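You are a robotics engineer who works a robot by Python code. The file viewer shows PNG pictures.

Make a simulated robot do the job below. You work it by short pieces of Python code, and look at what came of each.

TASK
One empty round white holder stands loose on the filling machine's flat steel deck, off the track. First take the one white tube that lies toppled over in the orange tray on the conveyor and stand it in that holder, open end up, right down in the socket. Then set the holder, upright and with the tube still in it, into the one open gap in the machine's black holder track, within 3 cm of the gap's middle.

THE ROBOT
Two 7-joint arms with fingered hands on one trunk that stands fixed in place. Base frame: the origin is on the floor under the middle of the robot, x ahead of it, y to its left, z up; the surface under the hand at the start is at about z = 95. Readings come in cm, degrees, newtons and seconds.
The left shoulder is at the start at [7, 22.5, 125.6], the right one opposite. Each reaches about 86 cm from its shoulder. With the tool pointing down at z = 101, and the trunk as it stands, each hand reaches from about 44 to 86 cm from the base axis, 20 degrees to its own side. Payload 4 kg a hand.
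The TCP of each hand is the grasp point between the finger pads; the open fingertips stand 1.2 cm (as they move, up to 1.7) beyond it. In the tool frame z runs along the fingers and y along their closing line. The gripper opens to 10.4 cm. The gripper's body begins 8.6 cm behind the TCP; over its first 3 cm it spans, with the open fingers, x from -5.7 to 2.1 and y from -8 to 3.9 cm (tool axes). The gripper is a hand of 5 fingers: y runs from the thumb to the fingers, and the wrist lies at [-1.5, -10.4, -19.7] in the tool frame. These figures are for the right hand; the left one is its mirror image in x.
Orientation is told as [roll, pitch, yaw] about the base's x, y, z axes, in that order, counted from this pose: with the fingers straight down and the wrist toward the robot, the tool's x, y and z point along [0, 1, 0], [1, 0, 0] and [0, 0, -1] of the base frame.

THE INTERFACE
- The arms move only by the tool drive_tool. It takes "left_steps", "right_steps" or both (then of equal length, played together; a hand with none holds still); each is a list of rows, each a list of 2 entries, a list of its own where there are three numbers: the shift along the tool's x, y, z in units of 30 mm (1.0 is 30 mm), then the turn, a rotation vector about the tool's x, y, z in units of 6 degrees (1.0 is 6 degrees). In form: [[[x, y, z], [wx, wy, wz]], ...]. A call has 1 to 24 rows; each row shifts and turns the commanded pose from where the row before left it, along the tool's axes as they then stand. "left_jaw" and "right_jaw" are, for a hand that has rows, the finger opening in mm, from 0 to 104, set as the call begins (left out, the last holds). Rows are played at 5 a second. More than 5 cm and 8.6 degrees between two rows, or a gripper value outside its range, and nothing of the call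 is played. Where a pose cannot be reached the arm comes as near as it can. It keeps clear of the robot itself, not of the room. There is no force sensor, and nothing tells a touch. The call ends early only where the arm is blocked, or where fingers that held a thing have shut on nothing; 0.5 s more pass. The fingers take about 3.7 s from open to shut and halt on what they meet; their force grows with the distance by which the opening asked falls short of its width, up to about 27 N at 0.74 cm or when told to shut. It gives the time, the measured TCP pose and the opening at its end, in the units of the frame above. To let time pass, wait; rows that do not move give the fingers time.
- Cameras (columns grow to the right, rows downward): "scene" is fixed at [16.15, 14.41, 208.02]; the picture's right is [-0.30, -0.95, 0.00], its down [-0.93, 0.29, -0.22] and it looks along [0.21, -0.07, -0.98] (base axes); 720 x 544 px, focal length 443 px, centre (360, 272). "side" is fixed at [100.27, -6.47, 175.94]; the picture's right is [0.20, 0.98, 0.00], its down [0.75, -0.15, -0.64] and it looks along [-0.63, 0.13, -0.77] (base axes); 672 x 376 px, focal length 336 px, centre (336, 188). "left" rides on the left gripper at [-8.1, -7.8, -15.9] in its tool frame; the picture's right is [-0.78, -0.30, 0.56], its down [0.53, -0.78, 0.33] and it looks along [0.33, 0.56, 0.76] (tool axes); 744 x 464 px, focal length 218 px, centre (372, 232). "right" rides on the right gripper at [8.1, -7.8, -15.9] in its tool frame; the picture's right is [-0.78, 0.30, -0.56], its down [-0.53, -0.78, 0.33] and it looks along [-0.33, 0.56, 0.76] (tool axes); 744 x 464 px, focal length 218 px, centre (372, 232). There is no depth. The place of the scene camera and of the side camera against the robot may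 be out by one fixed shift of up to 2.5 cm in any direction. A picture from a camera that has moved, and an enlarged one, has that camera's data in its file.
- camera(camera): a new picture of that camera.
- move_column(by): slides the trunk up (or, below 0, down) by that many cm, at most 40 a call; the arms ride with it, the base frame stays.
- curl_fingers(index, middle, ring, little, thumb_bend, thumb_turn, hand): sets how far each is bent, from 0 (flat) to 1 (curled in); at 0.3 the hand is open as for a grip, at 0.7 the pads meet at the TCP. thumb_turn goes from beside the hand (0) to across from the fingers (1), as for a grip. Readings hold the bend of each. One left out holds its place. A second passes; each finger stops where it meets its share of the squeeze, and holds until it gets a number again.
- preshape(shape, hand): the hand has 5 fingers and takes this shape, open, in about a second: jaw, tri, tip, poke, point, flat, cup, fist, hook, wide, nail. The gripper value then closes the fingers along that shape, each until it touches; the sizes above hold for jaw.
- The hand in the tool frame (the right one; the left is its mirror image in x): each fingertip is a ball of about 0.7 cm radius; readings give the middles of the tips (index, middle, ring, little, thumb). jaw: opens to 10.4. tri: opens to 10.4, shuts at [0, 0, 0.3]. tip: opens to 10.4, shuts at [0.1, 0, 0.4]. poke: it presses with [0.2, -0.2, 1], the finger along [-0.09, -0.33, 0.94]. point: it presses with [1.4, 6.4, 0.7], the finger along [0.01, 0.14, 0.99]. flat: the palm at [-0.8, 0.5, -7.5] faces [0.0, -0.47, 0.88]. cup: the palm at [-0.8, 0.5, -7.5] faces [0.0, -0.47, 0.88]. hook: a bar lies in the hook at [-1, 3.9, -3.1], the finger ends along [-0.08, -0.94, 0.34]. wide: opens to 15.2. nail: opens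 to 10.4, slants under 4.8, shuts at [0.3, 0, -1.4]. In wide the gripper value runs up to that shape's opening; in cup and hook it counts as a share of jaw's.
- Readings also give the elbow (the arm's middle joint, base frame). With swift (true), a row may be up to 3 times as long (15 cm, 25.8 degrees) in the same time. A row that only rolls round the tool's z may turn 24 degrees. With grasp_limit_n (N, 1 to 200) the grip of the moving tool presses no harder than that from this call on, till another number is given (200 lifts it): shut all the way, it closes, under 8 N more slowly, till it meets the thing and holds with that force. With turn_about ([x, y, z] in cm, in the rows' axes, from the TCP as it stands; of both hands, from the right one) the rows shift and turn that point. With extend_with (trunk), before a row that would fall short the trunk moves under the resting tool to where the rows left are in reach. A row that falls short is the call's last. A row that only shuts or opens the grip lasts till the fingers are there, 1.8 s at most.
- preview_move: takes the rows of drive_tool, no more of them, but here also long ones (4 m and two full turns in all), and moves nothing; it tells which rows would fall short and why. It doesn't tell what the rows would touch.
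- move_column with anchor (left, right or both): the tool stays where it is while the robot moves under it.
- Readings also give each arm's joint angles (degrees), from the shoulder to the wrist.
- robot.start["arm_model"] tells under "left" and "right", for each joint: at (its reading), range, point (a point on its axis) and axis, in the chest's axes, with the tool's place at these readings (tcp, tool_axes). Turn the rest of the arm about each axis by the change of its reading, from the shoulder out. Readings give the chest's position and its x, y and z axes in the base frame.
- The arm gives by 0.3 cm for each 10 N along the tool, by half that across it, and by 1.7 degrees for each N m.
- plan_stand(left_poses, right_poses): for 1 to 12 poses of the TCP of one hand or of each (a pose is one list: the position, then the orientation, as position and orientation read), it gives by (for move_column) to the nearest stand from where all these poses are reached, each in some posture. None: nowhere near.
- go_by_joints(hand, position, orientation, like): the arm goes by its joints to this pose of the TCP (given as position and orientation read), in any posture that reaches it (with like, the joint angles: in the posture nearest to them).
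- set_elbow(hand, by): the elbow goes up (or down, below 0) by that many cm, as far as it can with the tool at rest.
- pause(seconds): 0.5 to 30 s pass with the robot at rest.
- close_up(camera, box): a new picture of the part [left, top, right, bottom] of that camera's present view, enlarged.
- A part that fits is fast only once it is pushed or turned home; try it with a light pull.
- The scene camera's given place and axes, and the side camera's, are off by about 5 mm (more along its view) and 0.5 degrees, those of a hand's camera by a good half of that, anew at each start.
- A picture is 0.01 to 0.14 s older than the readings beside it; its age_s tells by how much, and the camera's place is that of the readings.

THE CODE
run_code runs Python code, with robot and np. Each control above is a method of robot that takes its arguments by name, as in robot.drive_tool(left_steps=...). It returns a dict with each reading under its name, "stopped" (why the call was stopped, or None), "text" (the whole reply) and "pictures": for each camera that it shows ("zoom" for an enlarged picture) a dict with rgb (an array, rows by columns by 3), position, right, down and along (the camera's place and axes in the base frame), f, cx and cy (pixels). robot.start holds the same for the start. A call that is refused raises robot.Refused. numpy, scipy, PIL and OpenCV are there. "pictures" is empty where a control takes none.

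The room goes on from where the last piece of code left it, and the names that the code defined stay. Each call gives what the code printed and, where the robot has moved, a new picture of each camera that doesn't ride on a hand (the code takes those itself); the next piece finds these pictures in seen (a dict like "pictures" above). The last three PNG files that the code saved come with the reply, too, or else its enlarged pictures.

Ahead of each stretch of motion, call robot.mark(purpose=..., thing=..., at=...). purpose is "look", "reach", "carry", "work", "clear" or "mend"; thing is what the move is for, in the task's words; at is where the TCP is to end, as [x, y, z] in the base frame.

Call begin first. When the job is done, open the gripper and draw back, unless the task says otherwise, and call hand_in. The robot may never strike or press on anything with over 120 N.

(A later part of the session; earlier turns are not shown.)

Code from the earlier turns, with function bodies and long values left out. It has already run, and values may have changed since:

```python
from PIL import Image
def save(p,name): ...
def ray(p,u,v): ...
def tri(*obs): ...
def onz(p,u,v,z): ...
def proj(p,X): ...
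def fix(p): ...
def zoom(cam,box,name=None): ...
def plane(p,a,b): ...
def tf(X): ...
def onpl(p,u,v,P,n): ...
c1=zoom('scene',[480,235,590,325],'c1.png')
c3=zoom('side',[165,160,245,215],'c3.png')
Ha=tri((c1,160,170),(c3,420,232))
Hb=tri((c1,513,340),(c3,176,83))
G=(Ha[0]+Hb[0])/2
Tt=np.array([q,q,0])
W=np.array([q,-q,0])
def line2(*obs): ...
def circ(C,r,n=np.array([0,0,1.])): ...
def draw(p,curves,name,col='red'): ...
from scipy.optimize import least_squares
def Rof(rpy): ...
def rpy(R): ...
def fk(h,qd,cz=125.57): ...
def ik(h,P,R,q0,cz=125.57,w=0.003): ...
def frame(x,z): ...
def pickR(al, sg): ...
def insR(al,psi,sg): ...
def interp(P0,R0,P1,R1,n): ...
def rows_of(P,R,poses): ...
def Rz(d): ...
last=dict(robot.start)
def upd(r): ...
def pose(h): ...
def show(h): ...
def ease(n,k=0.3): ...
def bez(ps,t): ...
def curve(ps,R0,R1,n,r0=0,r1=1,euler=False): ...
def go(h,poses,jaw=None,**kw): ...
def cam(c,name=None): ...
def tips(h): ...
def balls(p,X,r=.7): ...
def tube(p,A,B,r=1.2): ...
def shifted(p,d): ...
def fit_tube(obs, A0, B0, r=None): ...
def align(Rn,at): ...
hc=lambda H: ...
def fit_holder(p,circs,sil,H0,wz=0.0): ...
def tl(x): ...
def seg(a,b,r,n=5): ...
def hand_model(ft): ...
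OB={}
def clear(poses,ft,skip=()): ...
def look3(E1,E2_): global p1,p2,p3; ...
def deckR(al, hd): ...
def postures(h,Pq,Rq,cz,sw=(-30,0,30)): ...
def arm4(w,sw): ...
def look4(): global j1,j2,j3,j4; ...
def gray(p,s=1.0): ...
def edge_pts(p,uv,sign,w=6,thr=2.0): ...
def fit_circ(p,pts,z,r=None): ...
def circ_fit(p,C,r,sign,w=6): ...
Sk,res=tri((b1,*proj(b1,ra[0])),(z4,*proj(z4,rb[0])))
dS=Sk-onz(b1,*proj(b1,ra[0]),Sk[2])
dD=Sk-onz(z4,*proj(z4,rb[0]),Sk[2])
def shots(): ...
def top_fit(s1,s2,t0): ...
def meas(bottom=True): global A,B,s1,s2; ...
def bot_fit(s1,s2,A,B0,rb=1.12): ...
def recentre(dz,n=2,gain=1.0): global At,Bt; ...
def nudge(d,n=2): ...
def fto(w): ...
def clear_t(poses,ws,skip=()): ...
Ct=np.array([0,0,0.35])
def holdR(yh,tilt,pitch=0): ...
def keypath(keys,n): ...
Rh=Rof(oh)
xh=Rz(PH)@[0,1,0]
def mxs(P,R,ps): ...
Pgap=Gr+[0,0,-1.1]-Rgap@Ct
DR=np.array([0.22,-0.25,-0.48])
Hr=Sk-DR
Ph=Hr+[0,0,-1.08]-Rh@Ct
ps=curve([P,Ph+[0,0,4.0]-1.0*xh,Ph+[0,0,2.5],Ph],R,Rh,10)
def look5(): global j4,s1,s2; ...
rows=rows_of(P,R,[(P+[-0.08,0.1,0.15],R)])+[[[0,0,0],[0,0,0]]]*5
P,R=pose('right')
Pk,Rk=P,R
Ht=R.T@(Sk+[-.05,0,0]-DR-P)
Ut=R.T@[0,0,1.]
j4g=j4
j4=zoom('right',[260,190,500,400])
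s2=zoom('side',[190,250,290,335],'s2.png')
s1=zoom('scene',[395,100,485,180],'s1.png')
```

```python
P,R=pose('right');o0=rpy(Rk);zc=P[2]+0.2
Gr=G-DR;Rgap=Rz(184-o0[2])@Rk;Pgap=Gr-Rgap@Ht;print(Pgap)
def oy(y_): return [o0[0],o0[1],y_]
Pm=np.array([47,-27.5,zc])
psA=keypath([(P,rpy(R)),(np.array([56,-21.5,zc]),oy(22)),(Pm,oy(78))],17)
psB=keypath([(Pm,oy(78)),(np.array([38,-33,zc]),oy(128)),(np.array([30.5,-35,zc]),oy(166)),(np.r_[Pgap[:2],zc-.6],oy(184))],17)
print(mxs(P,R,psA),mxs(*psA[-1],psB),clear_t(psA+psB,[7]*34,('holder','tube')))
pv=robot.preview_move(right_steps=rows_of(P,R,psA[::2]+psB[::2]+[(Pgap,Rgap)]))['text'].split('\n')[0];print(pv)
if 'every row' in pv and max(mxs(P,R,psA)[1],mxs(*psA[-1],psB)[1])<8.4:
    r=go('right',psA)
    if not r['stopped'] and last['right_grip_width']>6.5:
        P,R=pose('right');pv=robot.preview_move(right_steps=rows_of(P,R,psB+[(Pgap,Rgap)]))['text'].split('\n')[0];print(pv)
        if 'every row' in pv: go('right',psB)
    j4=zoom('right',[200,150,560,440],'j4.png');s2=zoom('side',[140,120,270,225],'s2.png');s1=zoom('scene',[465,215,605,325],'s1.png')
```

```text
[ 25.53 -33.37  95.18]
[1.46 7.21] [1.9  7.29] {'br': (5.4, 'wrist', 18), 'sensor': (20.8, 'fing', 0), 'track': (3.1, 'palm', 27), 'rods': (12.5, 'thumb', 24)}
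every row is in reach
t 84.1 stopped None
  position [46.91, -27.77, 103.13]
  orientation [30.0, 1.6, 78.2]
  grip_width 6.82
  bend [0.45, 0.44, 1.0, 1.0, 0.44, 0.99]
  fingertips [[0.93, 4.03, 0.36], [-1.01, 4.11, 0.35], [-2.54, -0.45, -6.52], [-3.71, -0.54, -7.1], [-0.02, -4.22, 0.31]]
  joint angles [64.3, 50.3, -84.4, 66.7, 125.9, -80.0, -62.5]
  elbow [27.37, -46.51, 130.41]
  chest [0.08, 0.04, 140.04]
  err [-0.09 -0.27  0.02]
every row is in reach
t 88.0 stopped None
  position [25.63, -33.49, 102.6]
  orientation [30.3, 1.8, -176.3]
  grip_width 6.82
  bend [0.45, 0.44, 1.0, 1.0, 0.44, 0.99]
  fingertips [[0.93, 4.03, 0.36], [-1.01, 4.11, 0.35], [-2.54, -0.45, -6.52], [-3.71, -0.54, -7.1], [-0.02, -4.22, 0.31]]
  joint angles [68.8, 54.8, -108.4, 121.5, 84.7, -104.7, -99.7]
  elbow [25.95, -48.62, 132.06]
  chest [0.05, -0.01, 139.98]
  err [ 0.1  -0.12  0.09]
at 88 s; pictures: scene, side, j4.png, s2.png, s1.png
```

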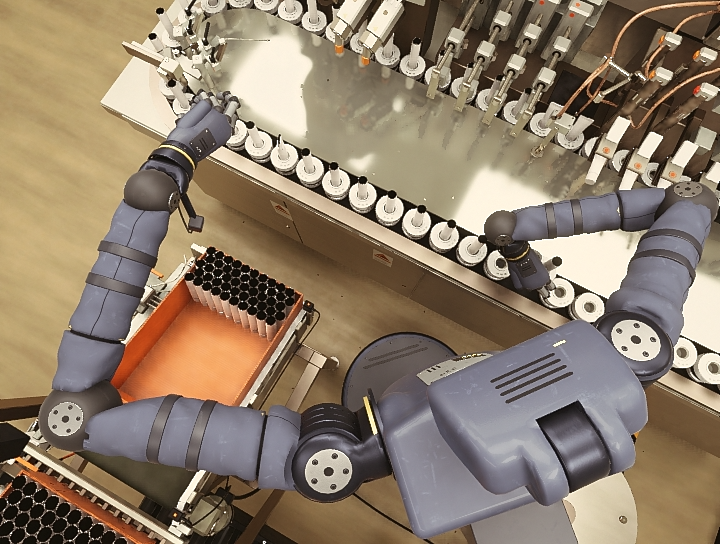

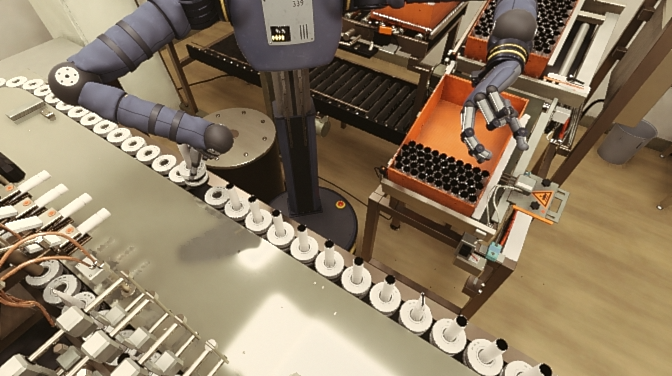

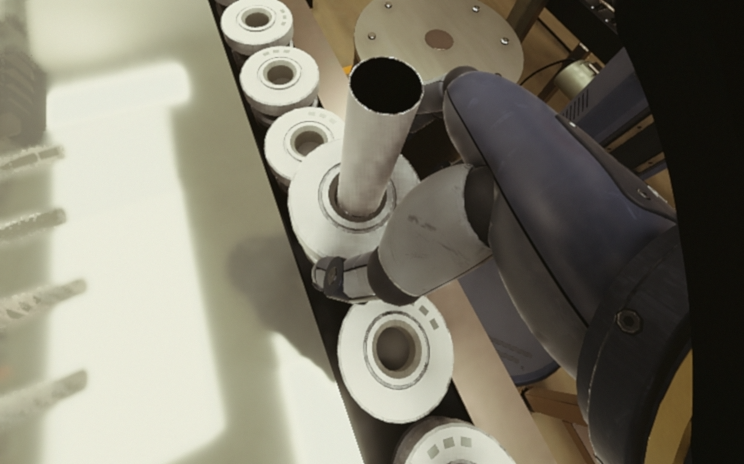

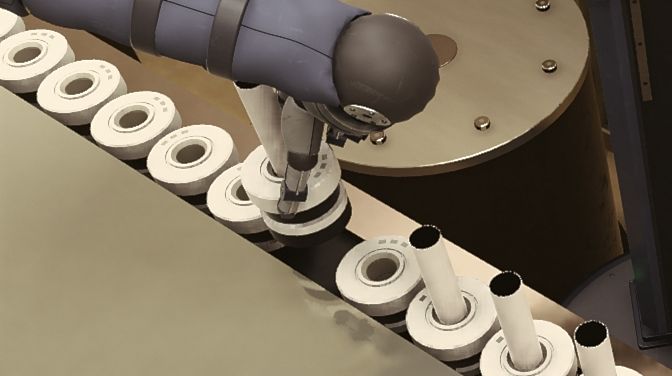

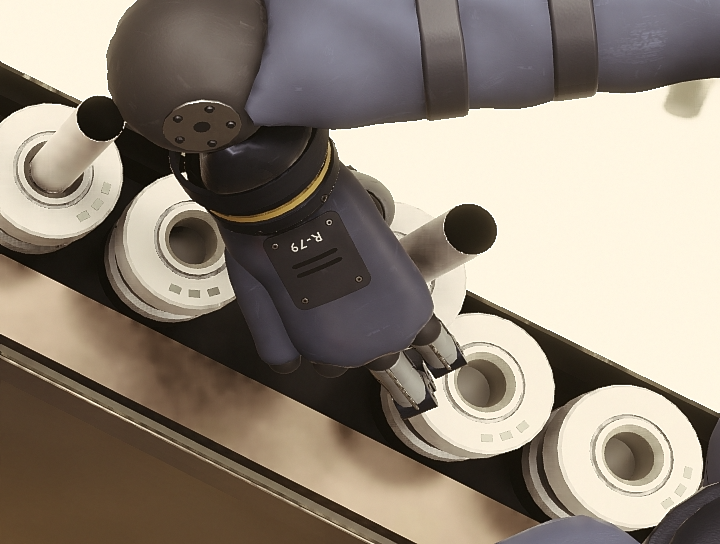

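```python
Na=tri((c1,*proj(c1,circ_fit(c1,Ha[0],1.6,1)[0])),(c3,*proj(c3,circ_fit(c3,Ha[0],1.6,1,4)[0])));Nb=tri((c1,*proj(c1,circ_fit(c1,Hb[0],1.6,1)[0])),(c3,*proj(c3,circ_fit(c3,Hb[0],1.6,1,4)[0])));print(Na,Nb)
Na,Nb=Na[0],Nb[0];G2=(Na+Nb)/2;print(G2)
def hcs(C,u=np.array([0,0,1.])): return [circ(C,1.6,u),circ(C-.3*u,3.68,u),circ(C-2.0*u,3.68,u),circ(C-6.45*u,3.4,u),circ(C+9.2*u,1.15,u)]
def look6():
    global s1,s2,j4,C
    P,R=pose('right');C=P+R@Ht+DR;u=R@Ut;print('pred rim',C,'rel gap T,W,z',(C-G2)@Tt,(C-G2)@W,(C-G2)[2],u)
    s1=zoom('scene',[475,235,585,320]);s2=zoom('side',[160,140,245,212]);j4=shifted(zoom('right',[290,185,470,420]),DR)
    for p,n in((s1,'o1.png'),(s2,'o2.png'),(j4,'o3.png')): draw(p,hcs(C,u)+[circ(Na,1.6),circ(Nb,1.6)],n,'lime')
look6()
```

```text
(array([ 31.42, -28.17,  95.08]), array([0.06, 0.06])) (array([ 19.91, -39.66,  95.13]), array([0.14, 0.14]))
[ 25.67 -33.91  95.1 ]
pred rim [ 25.84 -33.88 102.75] rel gap T,W,z 0.13982320986311209 0.09926552753870278 7.649477957358542 [0. 0. 1.]
at 88 s; pictures: o1.png, o2.png, o3.png
```

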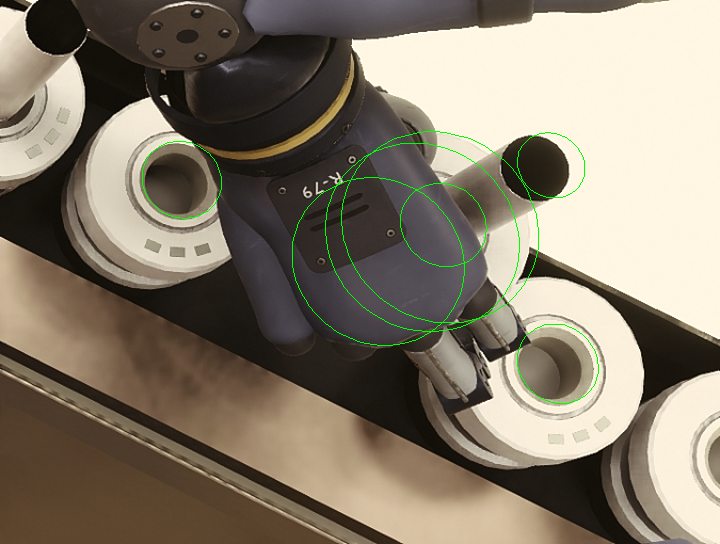

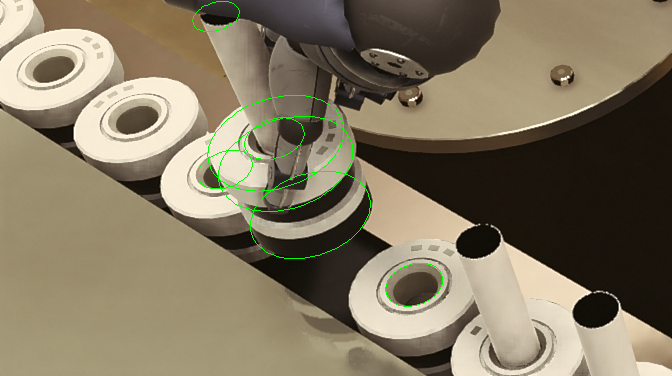

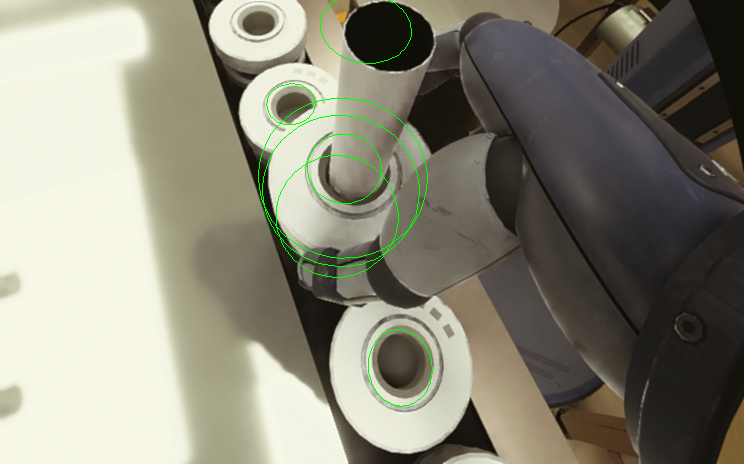

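```python
jj=zoom('right',[260,190,500,400]);Image.fromarray(((jj['rgb'].astype(int)+j4g['rgb'])//2).astype('uint8')).save('blend.png')
def tw(X): return np.array([(X-G2)@Tt,(X-G2)@W,X[2]-G2[2]])
k4=shifted(zoom('right',[295,205,415,325]),DR);k5=shifted(zoom('right',[340,320,450,425]),DR)
nb=circ_fit(k4,Nb,1.6,1,5);na=circ_fit(k5,Na,1.6,1,8);print('hand cam neighbours',tw(na[0]),na[1:],tw(nb[0]),nb[1:])
na=circ_fit(k5,Na-[0,0,.3],3.68,-1,8);print('outer',tw(na[0]),na[1:])
print('scene neighbours',tw(circ_fit(c1,Na,1.6,1)[0]),tw(circ_fit(c1,Nb,1.6,1)[0]))
print('side neighbours',tw(circ_fit(c3,Na,1.6,1,4)[0]),tw(circ_fit(c3,Nb,1.6,1,4)[0]))
print('scene tube top',tw(circ_fit(s1,onz(s1,535,168,C[2]+9.2),1.15,1)[0]))
save(k4,'k4.png');k6=zoom('side',[170,152,222,195],'k6.png')
```

```text
hand cam neighbours [ 8.2   0.07 -0.02] (np.float64(1.5572463042842668), np.float64(0.018162494102569315), 37) [-8.   -0.16  0.02] (np.float64(1.5426487976852314), np.float64(0.00867657944002942), 53)
outer [ 8.01 -0.18 -0.32] (np.float64(3.624686671201728), np.float64(0.01965139861497245), 36)
scene neighbours [ 8.18 -0.04 -0.02] [-8.04 -0.12  0.02]
side neighbours [ 8.08  0.03 -0.02] [-8.29  0.05  0.02]
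scene tube top [ 0.63 -0.26 16.85]
at 88 s; pictures: blend.png, k4.png, k6.png
```

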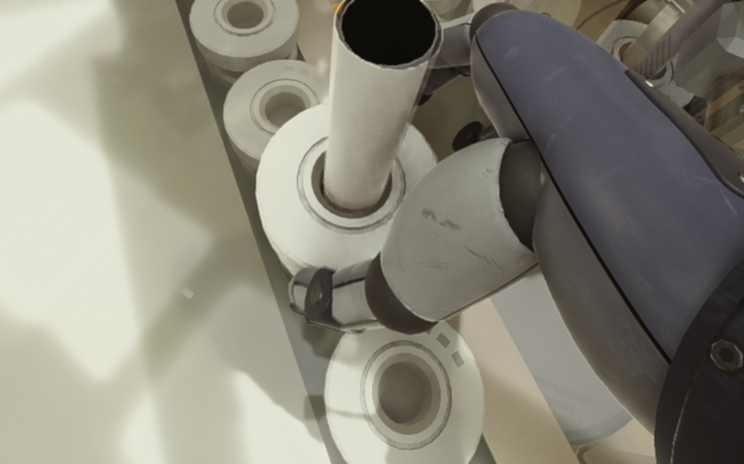

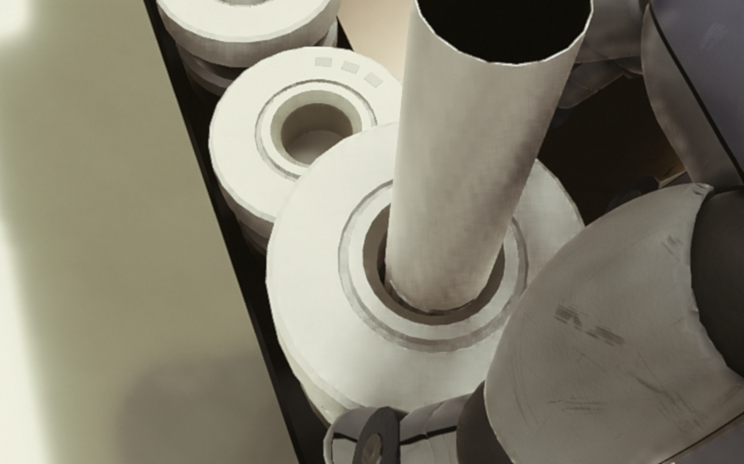

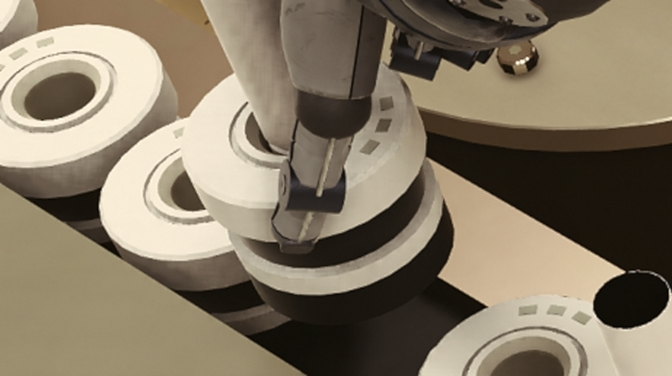

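```python
k4s=shifted(k4,0.15*W);s1s=shifted(s1,-0.07*Tt+0.08*W);k6s=shifted(k6,0.1*Tt-0.04*W)
obs=[(k4s,1.6,0,[(390,204),(372,224),(363,255),(372,290),(398,315),(433,324),(468,315),(494,290),(504,258)]),
     (k4s,3.68,-.3,[(398,123),(340,140),(295,178),(272,222),(266,270),(560,182),(582,222)]),
     (s1s,3.68,-.3,[(450,133),(480,147),(529,225),(527,258),(512,292)]),
     (k6s,3.68,-.3,[(183,148),(190,118),(215,88),(400,72)]),
     (k6s,3.68,-2.0,[(240,236),(340,228),(385,207),(415,178),(426,148)])]
def fo(x): return np.concatenate([[np.linalg.norm((onz(p,u,v,x[2]+dz)-x)[:2])-r for u,v in px] for p,r,dz,px in obs])
s=least_squares(fo,C,loss='soft_l1',f_scale=.05);Cm=s.x;print(tw(Cm),s.fun)
print('thumb',tw(tips('right')[4]+DR+Cm-C),'index',tw(tips('right')[0]+DR+Cm-C),'middle',tw(tips('right')[1]+DR+Cm-C))
print('deck edge W at z 94.7: hand',tw(onz(k4s,222,230,94.7)),'side',tw(onz(k6s,200,310,94.7)),'scene',tw(onz(s1s,620,292,94.7)))
for p,n in((k4s,'o1.png'),(k6s,'o2.png'),(s1s,'o3.png')): draw(p,hcs(Cm)+[circ(Cm-[0,0,4.65],3.6)],n,'lime')
```

```text
[ 0.47 -0.07  8.  ] [-0.1  -0.08 -0.04  0.01  0.01 -0.01 -0.06 -0.11 -0.1  -0.17 -0.04 -0.   -0.01 -0.04 -0.13 -0.16  0.03 -0.   -0.03 -0.01  0.08 -0.03  0.03  0.04  0.09  0.03
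 -0.2  -0.06  0.03  0.02]
thumb [3.67 2.73 7.22] index [-3.1  -2.08  7.4 ] middle [-2.03 -3.38  6.43]
deck edge W at z 94.7: hand [-5.71  3.98 -0.4 ] side [-3.67  4.12 -0.4 ] scene [-9.45  4.09 -0.4 ]
at 88 s; pictures: o1.png, o2.png, o3.png
```

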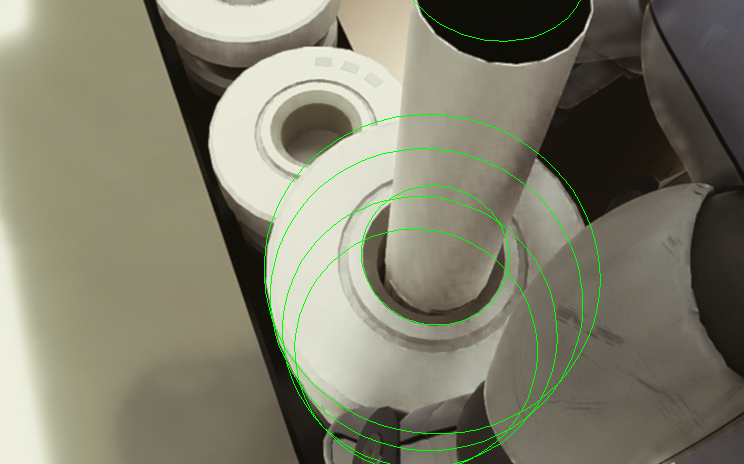

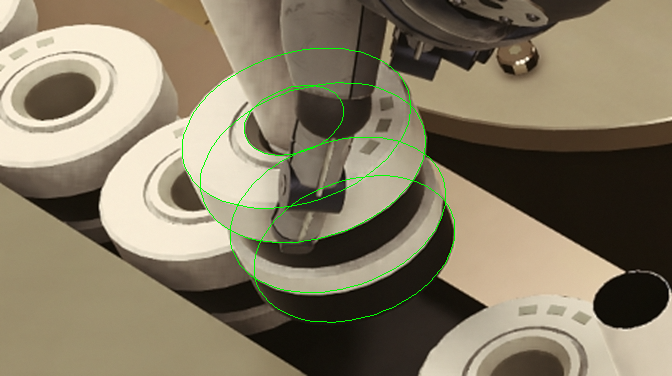

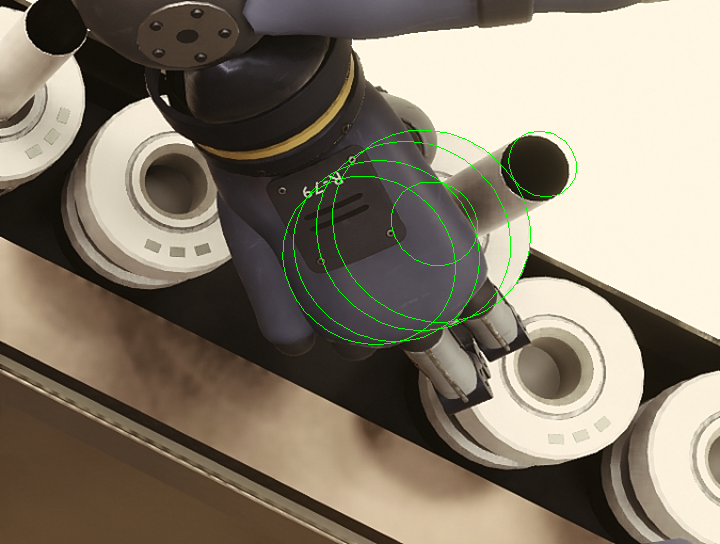

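```python
P,R=pose('right');DR2=DR+Cm-C;print(DR2)
Pf=P+(G2-Cm)-0.03*Tt-0.03*W
OB['track']=sum([seg(G2-DR2+8.13*k*Tt+[0,0,1],G2-DR2+8.13*k*Tt+[0,0,8.5],1.35,6) for k in range(2,12)],[])
print(clear_t([(Pf,R)],[7],('holder','tube')))
P1=Pf+[0,0,1.2]
ps=[(np.r_[P[:2]+(P1-P)[:2]*min(1,(i+1)/3),P[2]+(P1-P)[2]*e],R) for i,e in enumerate(ease(12))]
go('right',ps);DR=DR2;look6()
```

```text
[ 0.34  0.1  -0.13]
{'br': (24.8, 'cam', 0), 'sensor': (48.0, 'wrist', 0), 'track': (1.7, 'wrist', 0), 'rods': (17.8, 'cam', 0)}
t 90.6 stopped None
  position [25.45, -33.74, 95.72]
  orientation [30.3, 1.7, -176.0]
  grip_width 6.84
  bend [0.45, 0.44, 1.0, 1.0, 0.44, 0.99]
  fingertips [[0.91, 3.81, 0.45], [-0.9, 4.0, 0.39], [-2.57, -0.41, -6.6], [-3.71, -0.54, -7.1], [-0.02, -4.22, 0.31]]
  joint angles [61.6, 50.8, -111.1, 112.2, 77.7, -98.1, -103.1]
  elbow [26.3, -46.64, 128.95]
  chest [0.08, -0.01, 139.98]
  err [ 0.15  0.13 -0.08]
pred rim [ 25.78 -33.78  96.23] rel gap T,W,z 0.1714340609930063 -0.017261351726785064 1.1231878553682009 [0. 0. 1.]
at 91 s; pictures: scene, side, o1.png, o2.png, o3.png
```

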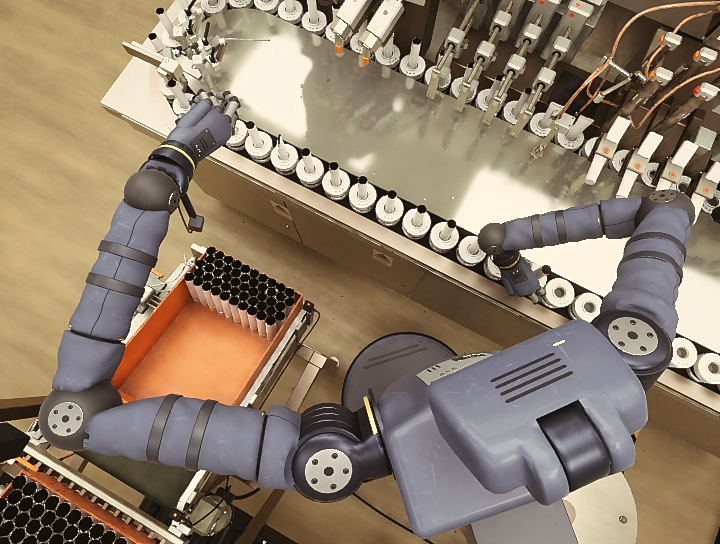

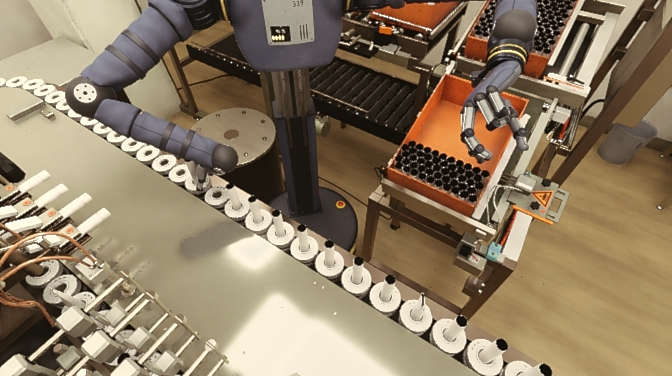

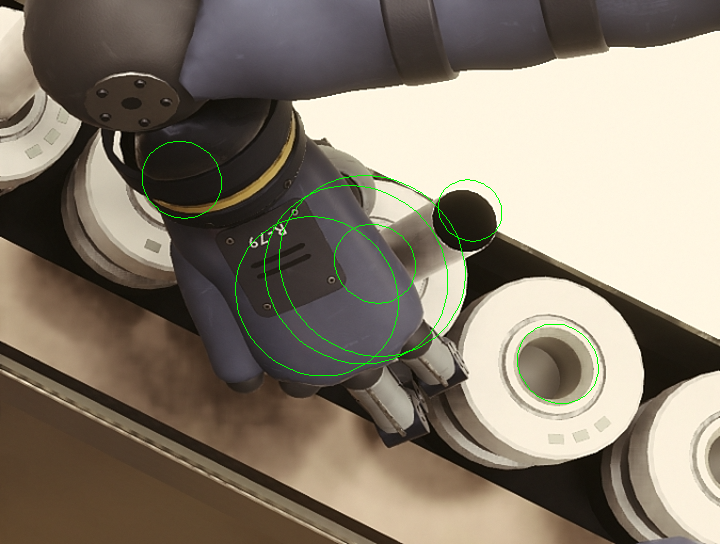

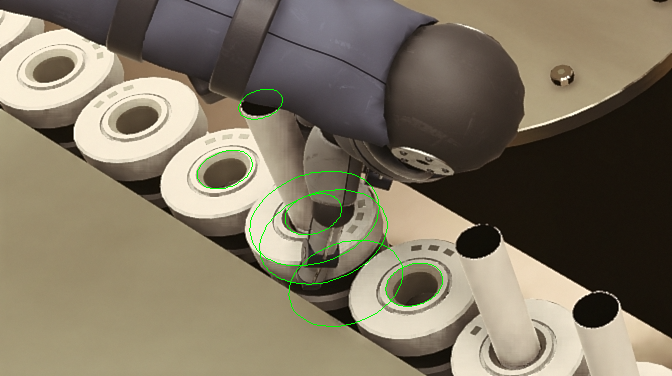

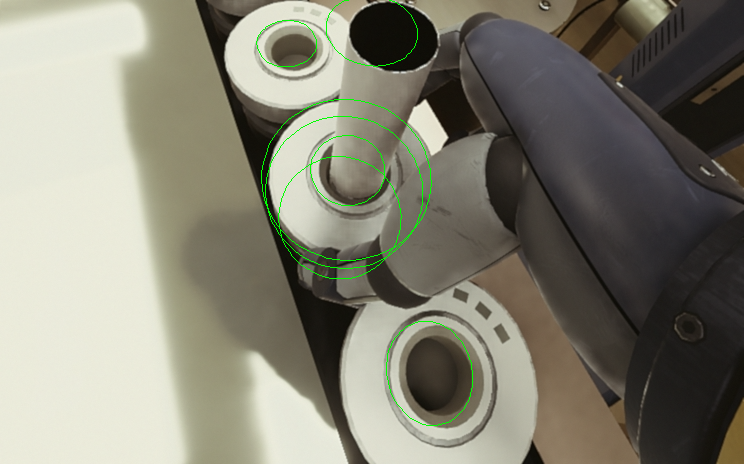

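```python
P,R=pose('right');P1=P+[0,0,-1.2]-0.1*Tt
j4a=j4
go('right',curve([P,P1],R,R,4));look6()
Image.fromarray(((j4['rgb'].astype(int)+j4a['rgb'])//2).astype('uint8')).save('o3.png')
print('tube top',tw(top_fit(shifted(s1,-0.07*Tt+0.08*W),shifted(s2,0.1*Tt-0.04*W),C+[0,0,9.2]-.3*W)[0][0]))
```

```text
t 91.9 stopped None
  position [25.36, -33.76, 94.65]
  orientation [30.3, 1.7, -176.0]
  grip_width 6.61
  bend [0.45, 0.45, 1.0, 1.0, 0.44, 0.99]
  fingertips [[0.91, 3.81, 0.45], [-0.93, 4.03, 0.35], [-2.57, -0.41, -6.6], [-3.71, -0.54, -7.1], [-0.02, -4.22, 0.31]]
  joint angles [60.5, 49.9, -111.3, 110.4, 76.9, -97.1, -103.5]
  elbow [26.52, -46.31, 128.41]
  chest [0.06, 0.0, 139.98]
  err [-0.02  0.05  0.13]
pred rim [ 25.69 -33.8   95.16] rel gap T,W,z 0.09365231506248899 -0.06675882640984611 0.05318785536820769 [0. 0. 1.]
tube top [ 0.02 -0.2   9.05]
at 92 s; pictures: scene, side, o1.png, o2.png, o3.png
```

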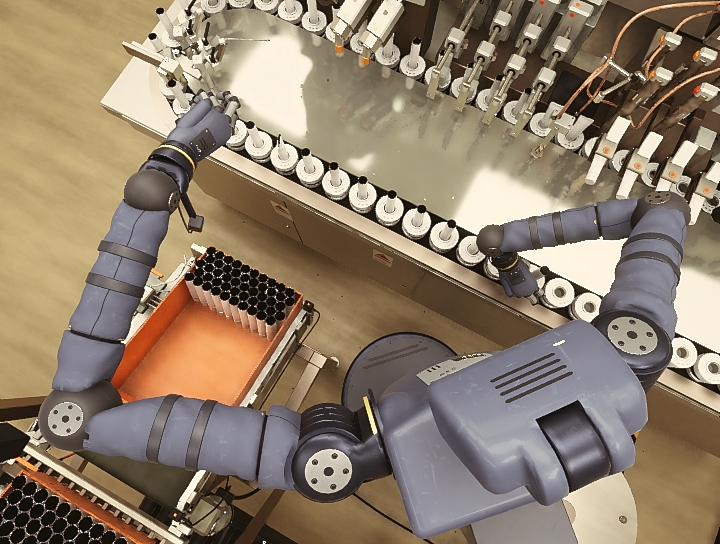

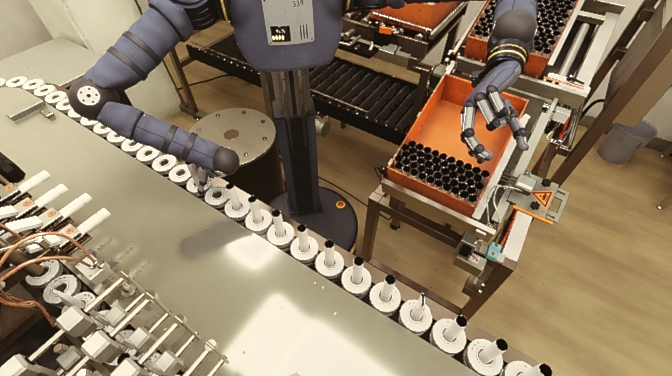

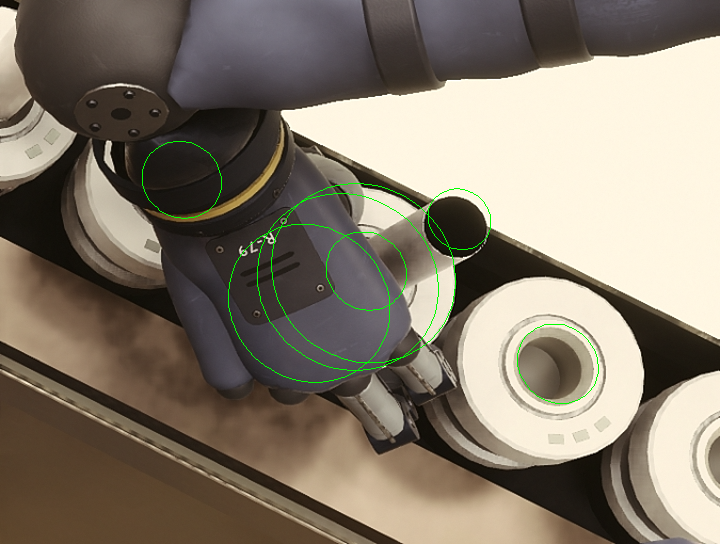

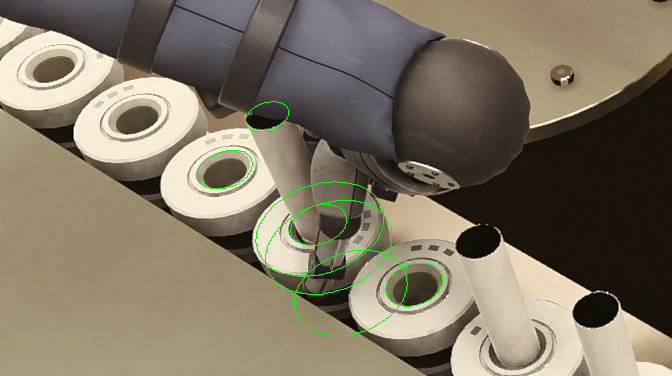

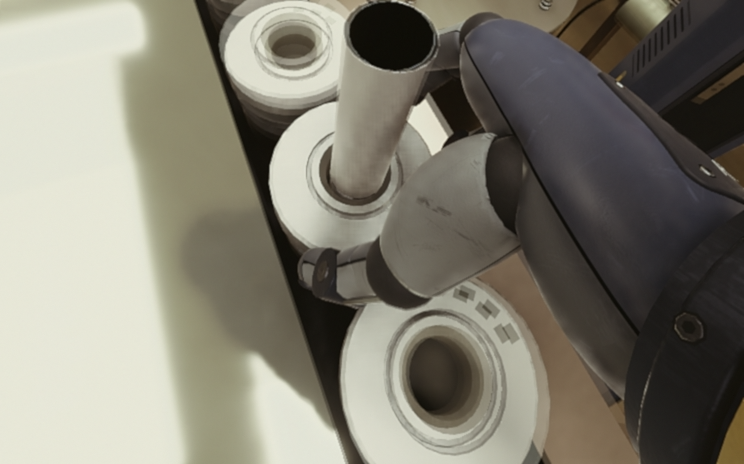

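```python
P,R=pose('right');Pe=P+[6,5,16]
robot.mark(purpose='clear',thing='the holder with the tube, standing in the track',at=[float(v) for v in Pe])
upd(robot.drive_tool(right_steps=[[[0,0,0],[0,0,0]]],right_jaw=78));show('right')
P,R=pose('right')
ps=[(P+[0,0,h_],R) for h_ in(.2,.6,1.2,2.0,3.0)]+[(bez([P+[0,0,3],P+[0,.5,6],P+[0,5,13],Pe],t),R) for t in(.12,.25,.38,.51,.64,.76,.86,.94,.985,1)]
OB['tube']=seg(G2-DR,G2-DR+[0,0,8.6],1.2,12)
pv=robot.preview_move(right_steps=rows_of(P,R,ps))['text'].split('\n')[0];cl=clear_t(ps,[7.8]*15,('holder',));print(pv,cl)
if 'every row' in pv and last['right_grip_width']>7.5 and min(v[0] for v in cl.values())>1: go('right',ps)
s1=zoom('scene',[465,225,595,325],'s1.png');s2=zoom('side',[160,150,255,225],'s2.png');j4=zoom('right',[180,120,500,400],'j4.png')
```

```text
t 93.2 stopped None
  position [25.36, -33.75, 94.68]
  orientation [30.3, 1.7, -176.0]
  grip_width 7.69
  bend [0.4, 0.4, 0.97, 0.97, 0.41, 0.99]
  fingertips [[0.92, 4.6, 0.33], [-0.87, 4.54, 0.4], [-2.52, -0.64, -5.91], [-3.78, -0.75, -6.45], [0.0, -4.72, 0.38]]
  joint angles [60.5, 49.9, -111.3, 110.5, 76.9, -97.1, -103.5]
  elbow [26.52, -46.31, 128.41]
  chest [0.06, 0.01, 139.98]
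every row is in reach {'br': (24.8, 'cam', 0), 'sensor': (43.1, 'wrist', 14), 'track': (1.9, 'ring', 0), 'tube': (1.8, 'palm', 0), 'rods': (17.9, 'cam', 0)}
t 96.6 stopped None
  position [31.42, -28.56, 110.69]
  orientation [30.3, 1.7, -176.0]
  grip_width 7.69
  bend [0.4, 0.4, 0.95, 0.96, 0.41, 0.99]
  fingertips [[0.92, 4.6, 0.33], [-0.87, 4.54, 0.4], [-2.5, -0.73, -5.38], [-3.61, -0.8, -6.16], [0.0, -4.72, 0.38]]
  joint angles [90.5, 43.9, -115.6, 118.2, 104.4, -104.4, -98.6]
  elbow [32.06, -44.08, 139.3]
  chest [0.06, 0.01, 139.98]
  err [0.06 0.2  0.04]
at 97 s; pictures: scene, side, s1.png, s2.png, j4.png
```

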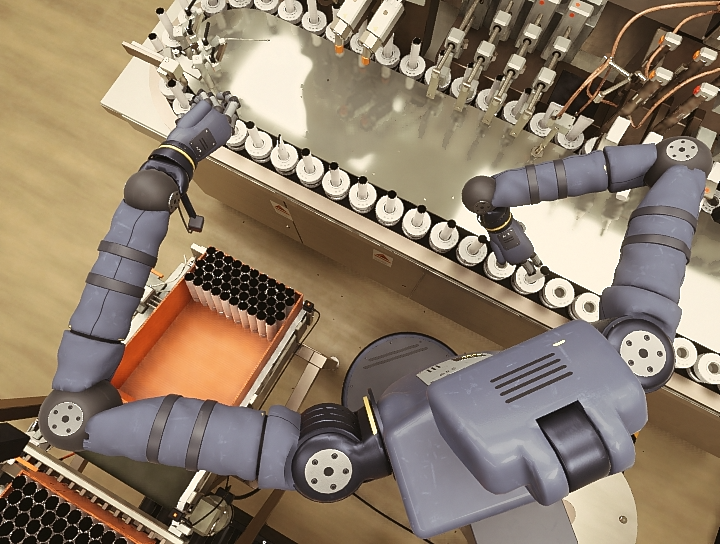

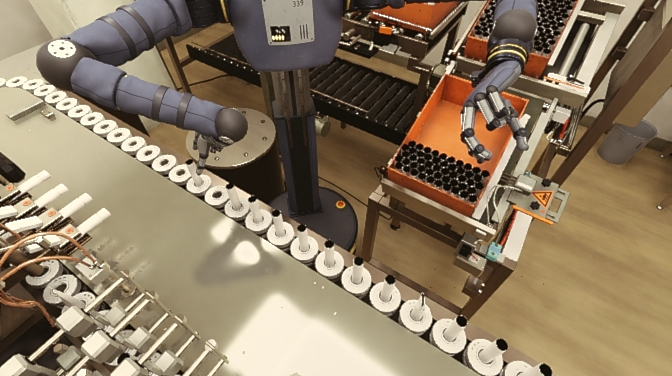

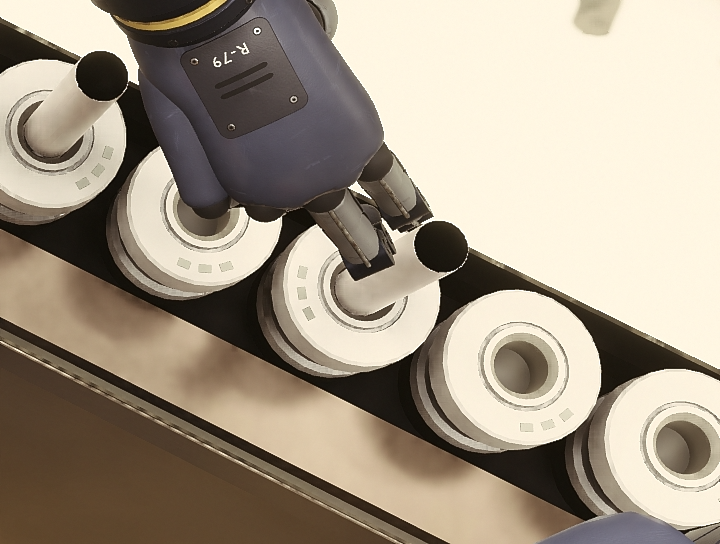

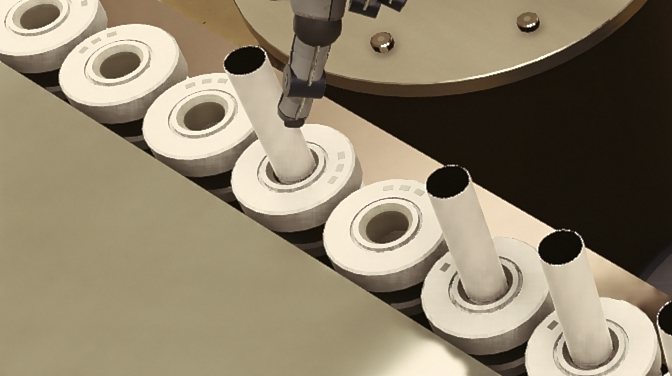

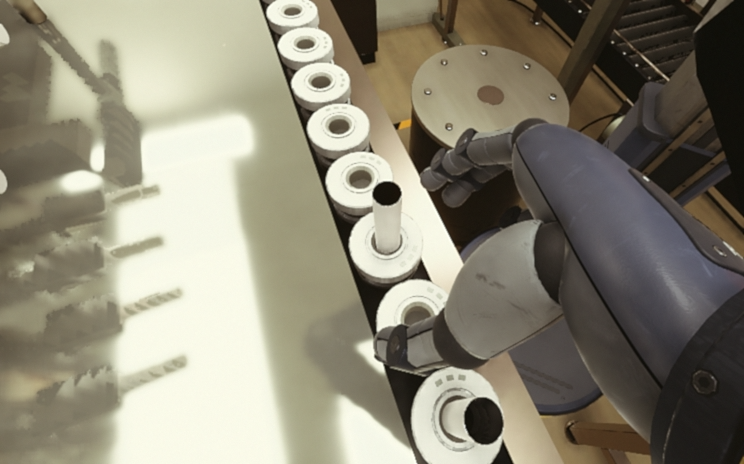

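```python
a_,b_=shifted(s1,-0.07*Tt+0.08*W),shifted(s2,0.1*Tt-0.04*W)
tp=top_fit(a_,b_,tri((a_,441,247),(b_,244,60))[0])[0][0];print('our tube top',tw(tp),'track tube top',tw(top_fit(a_,b_,tri((a_,102,76),(b_,448,182))[0])[0][0]))
print('our rim',tw(tri((a_,364,285),(b_,292,163))[0]),'nearest fingertip',np.linalg.norm(tips('right')+DR-tp,axis=1).min())
e_=cam('scene');s0=robot.start['pictures']['scene']
Image.fromarray(np.clip(np.abs(e_['rgb'].astype(int)-s0['rgb'])*3,0,255).astype('uint8')).save('diff.png')
zoom('scene',[85,235,325,460],'tray.png');zoom('scene',[300,0,600,160],'far.png');None
```

```text
our tube top [ 0.08 -0.22  9.18] track tube top [16.32 -0.02  9.12]
our rim [ 0.11 -0.09  0.26] nearest fingertip 7.643577560805007
at 97 s; pictures: diff.png, tray.png, far.png
```

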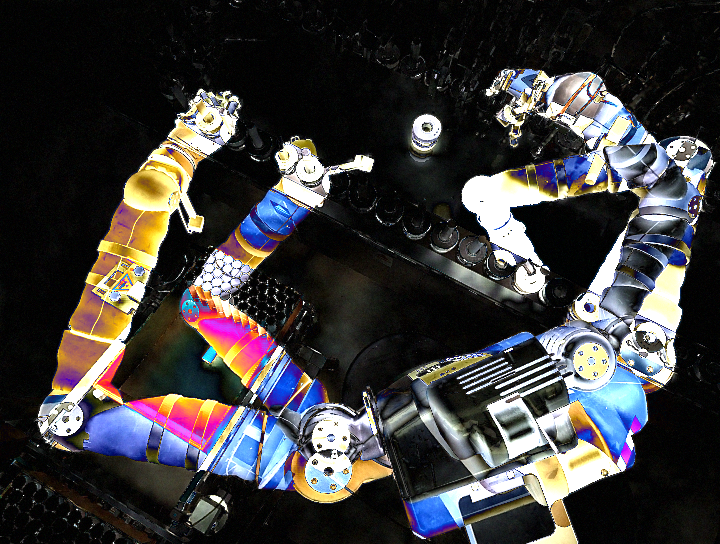

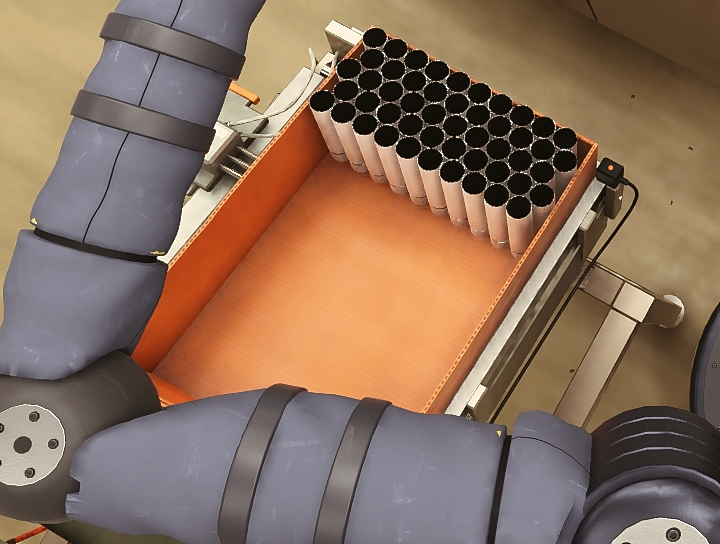

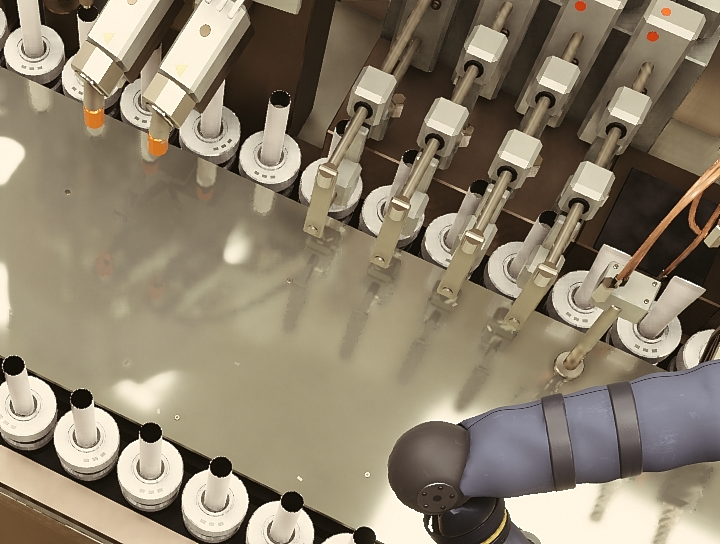

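Request:
hand_in()

```text
Handed in.
```

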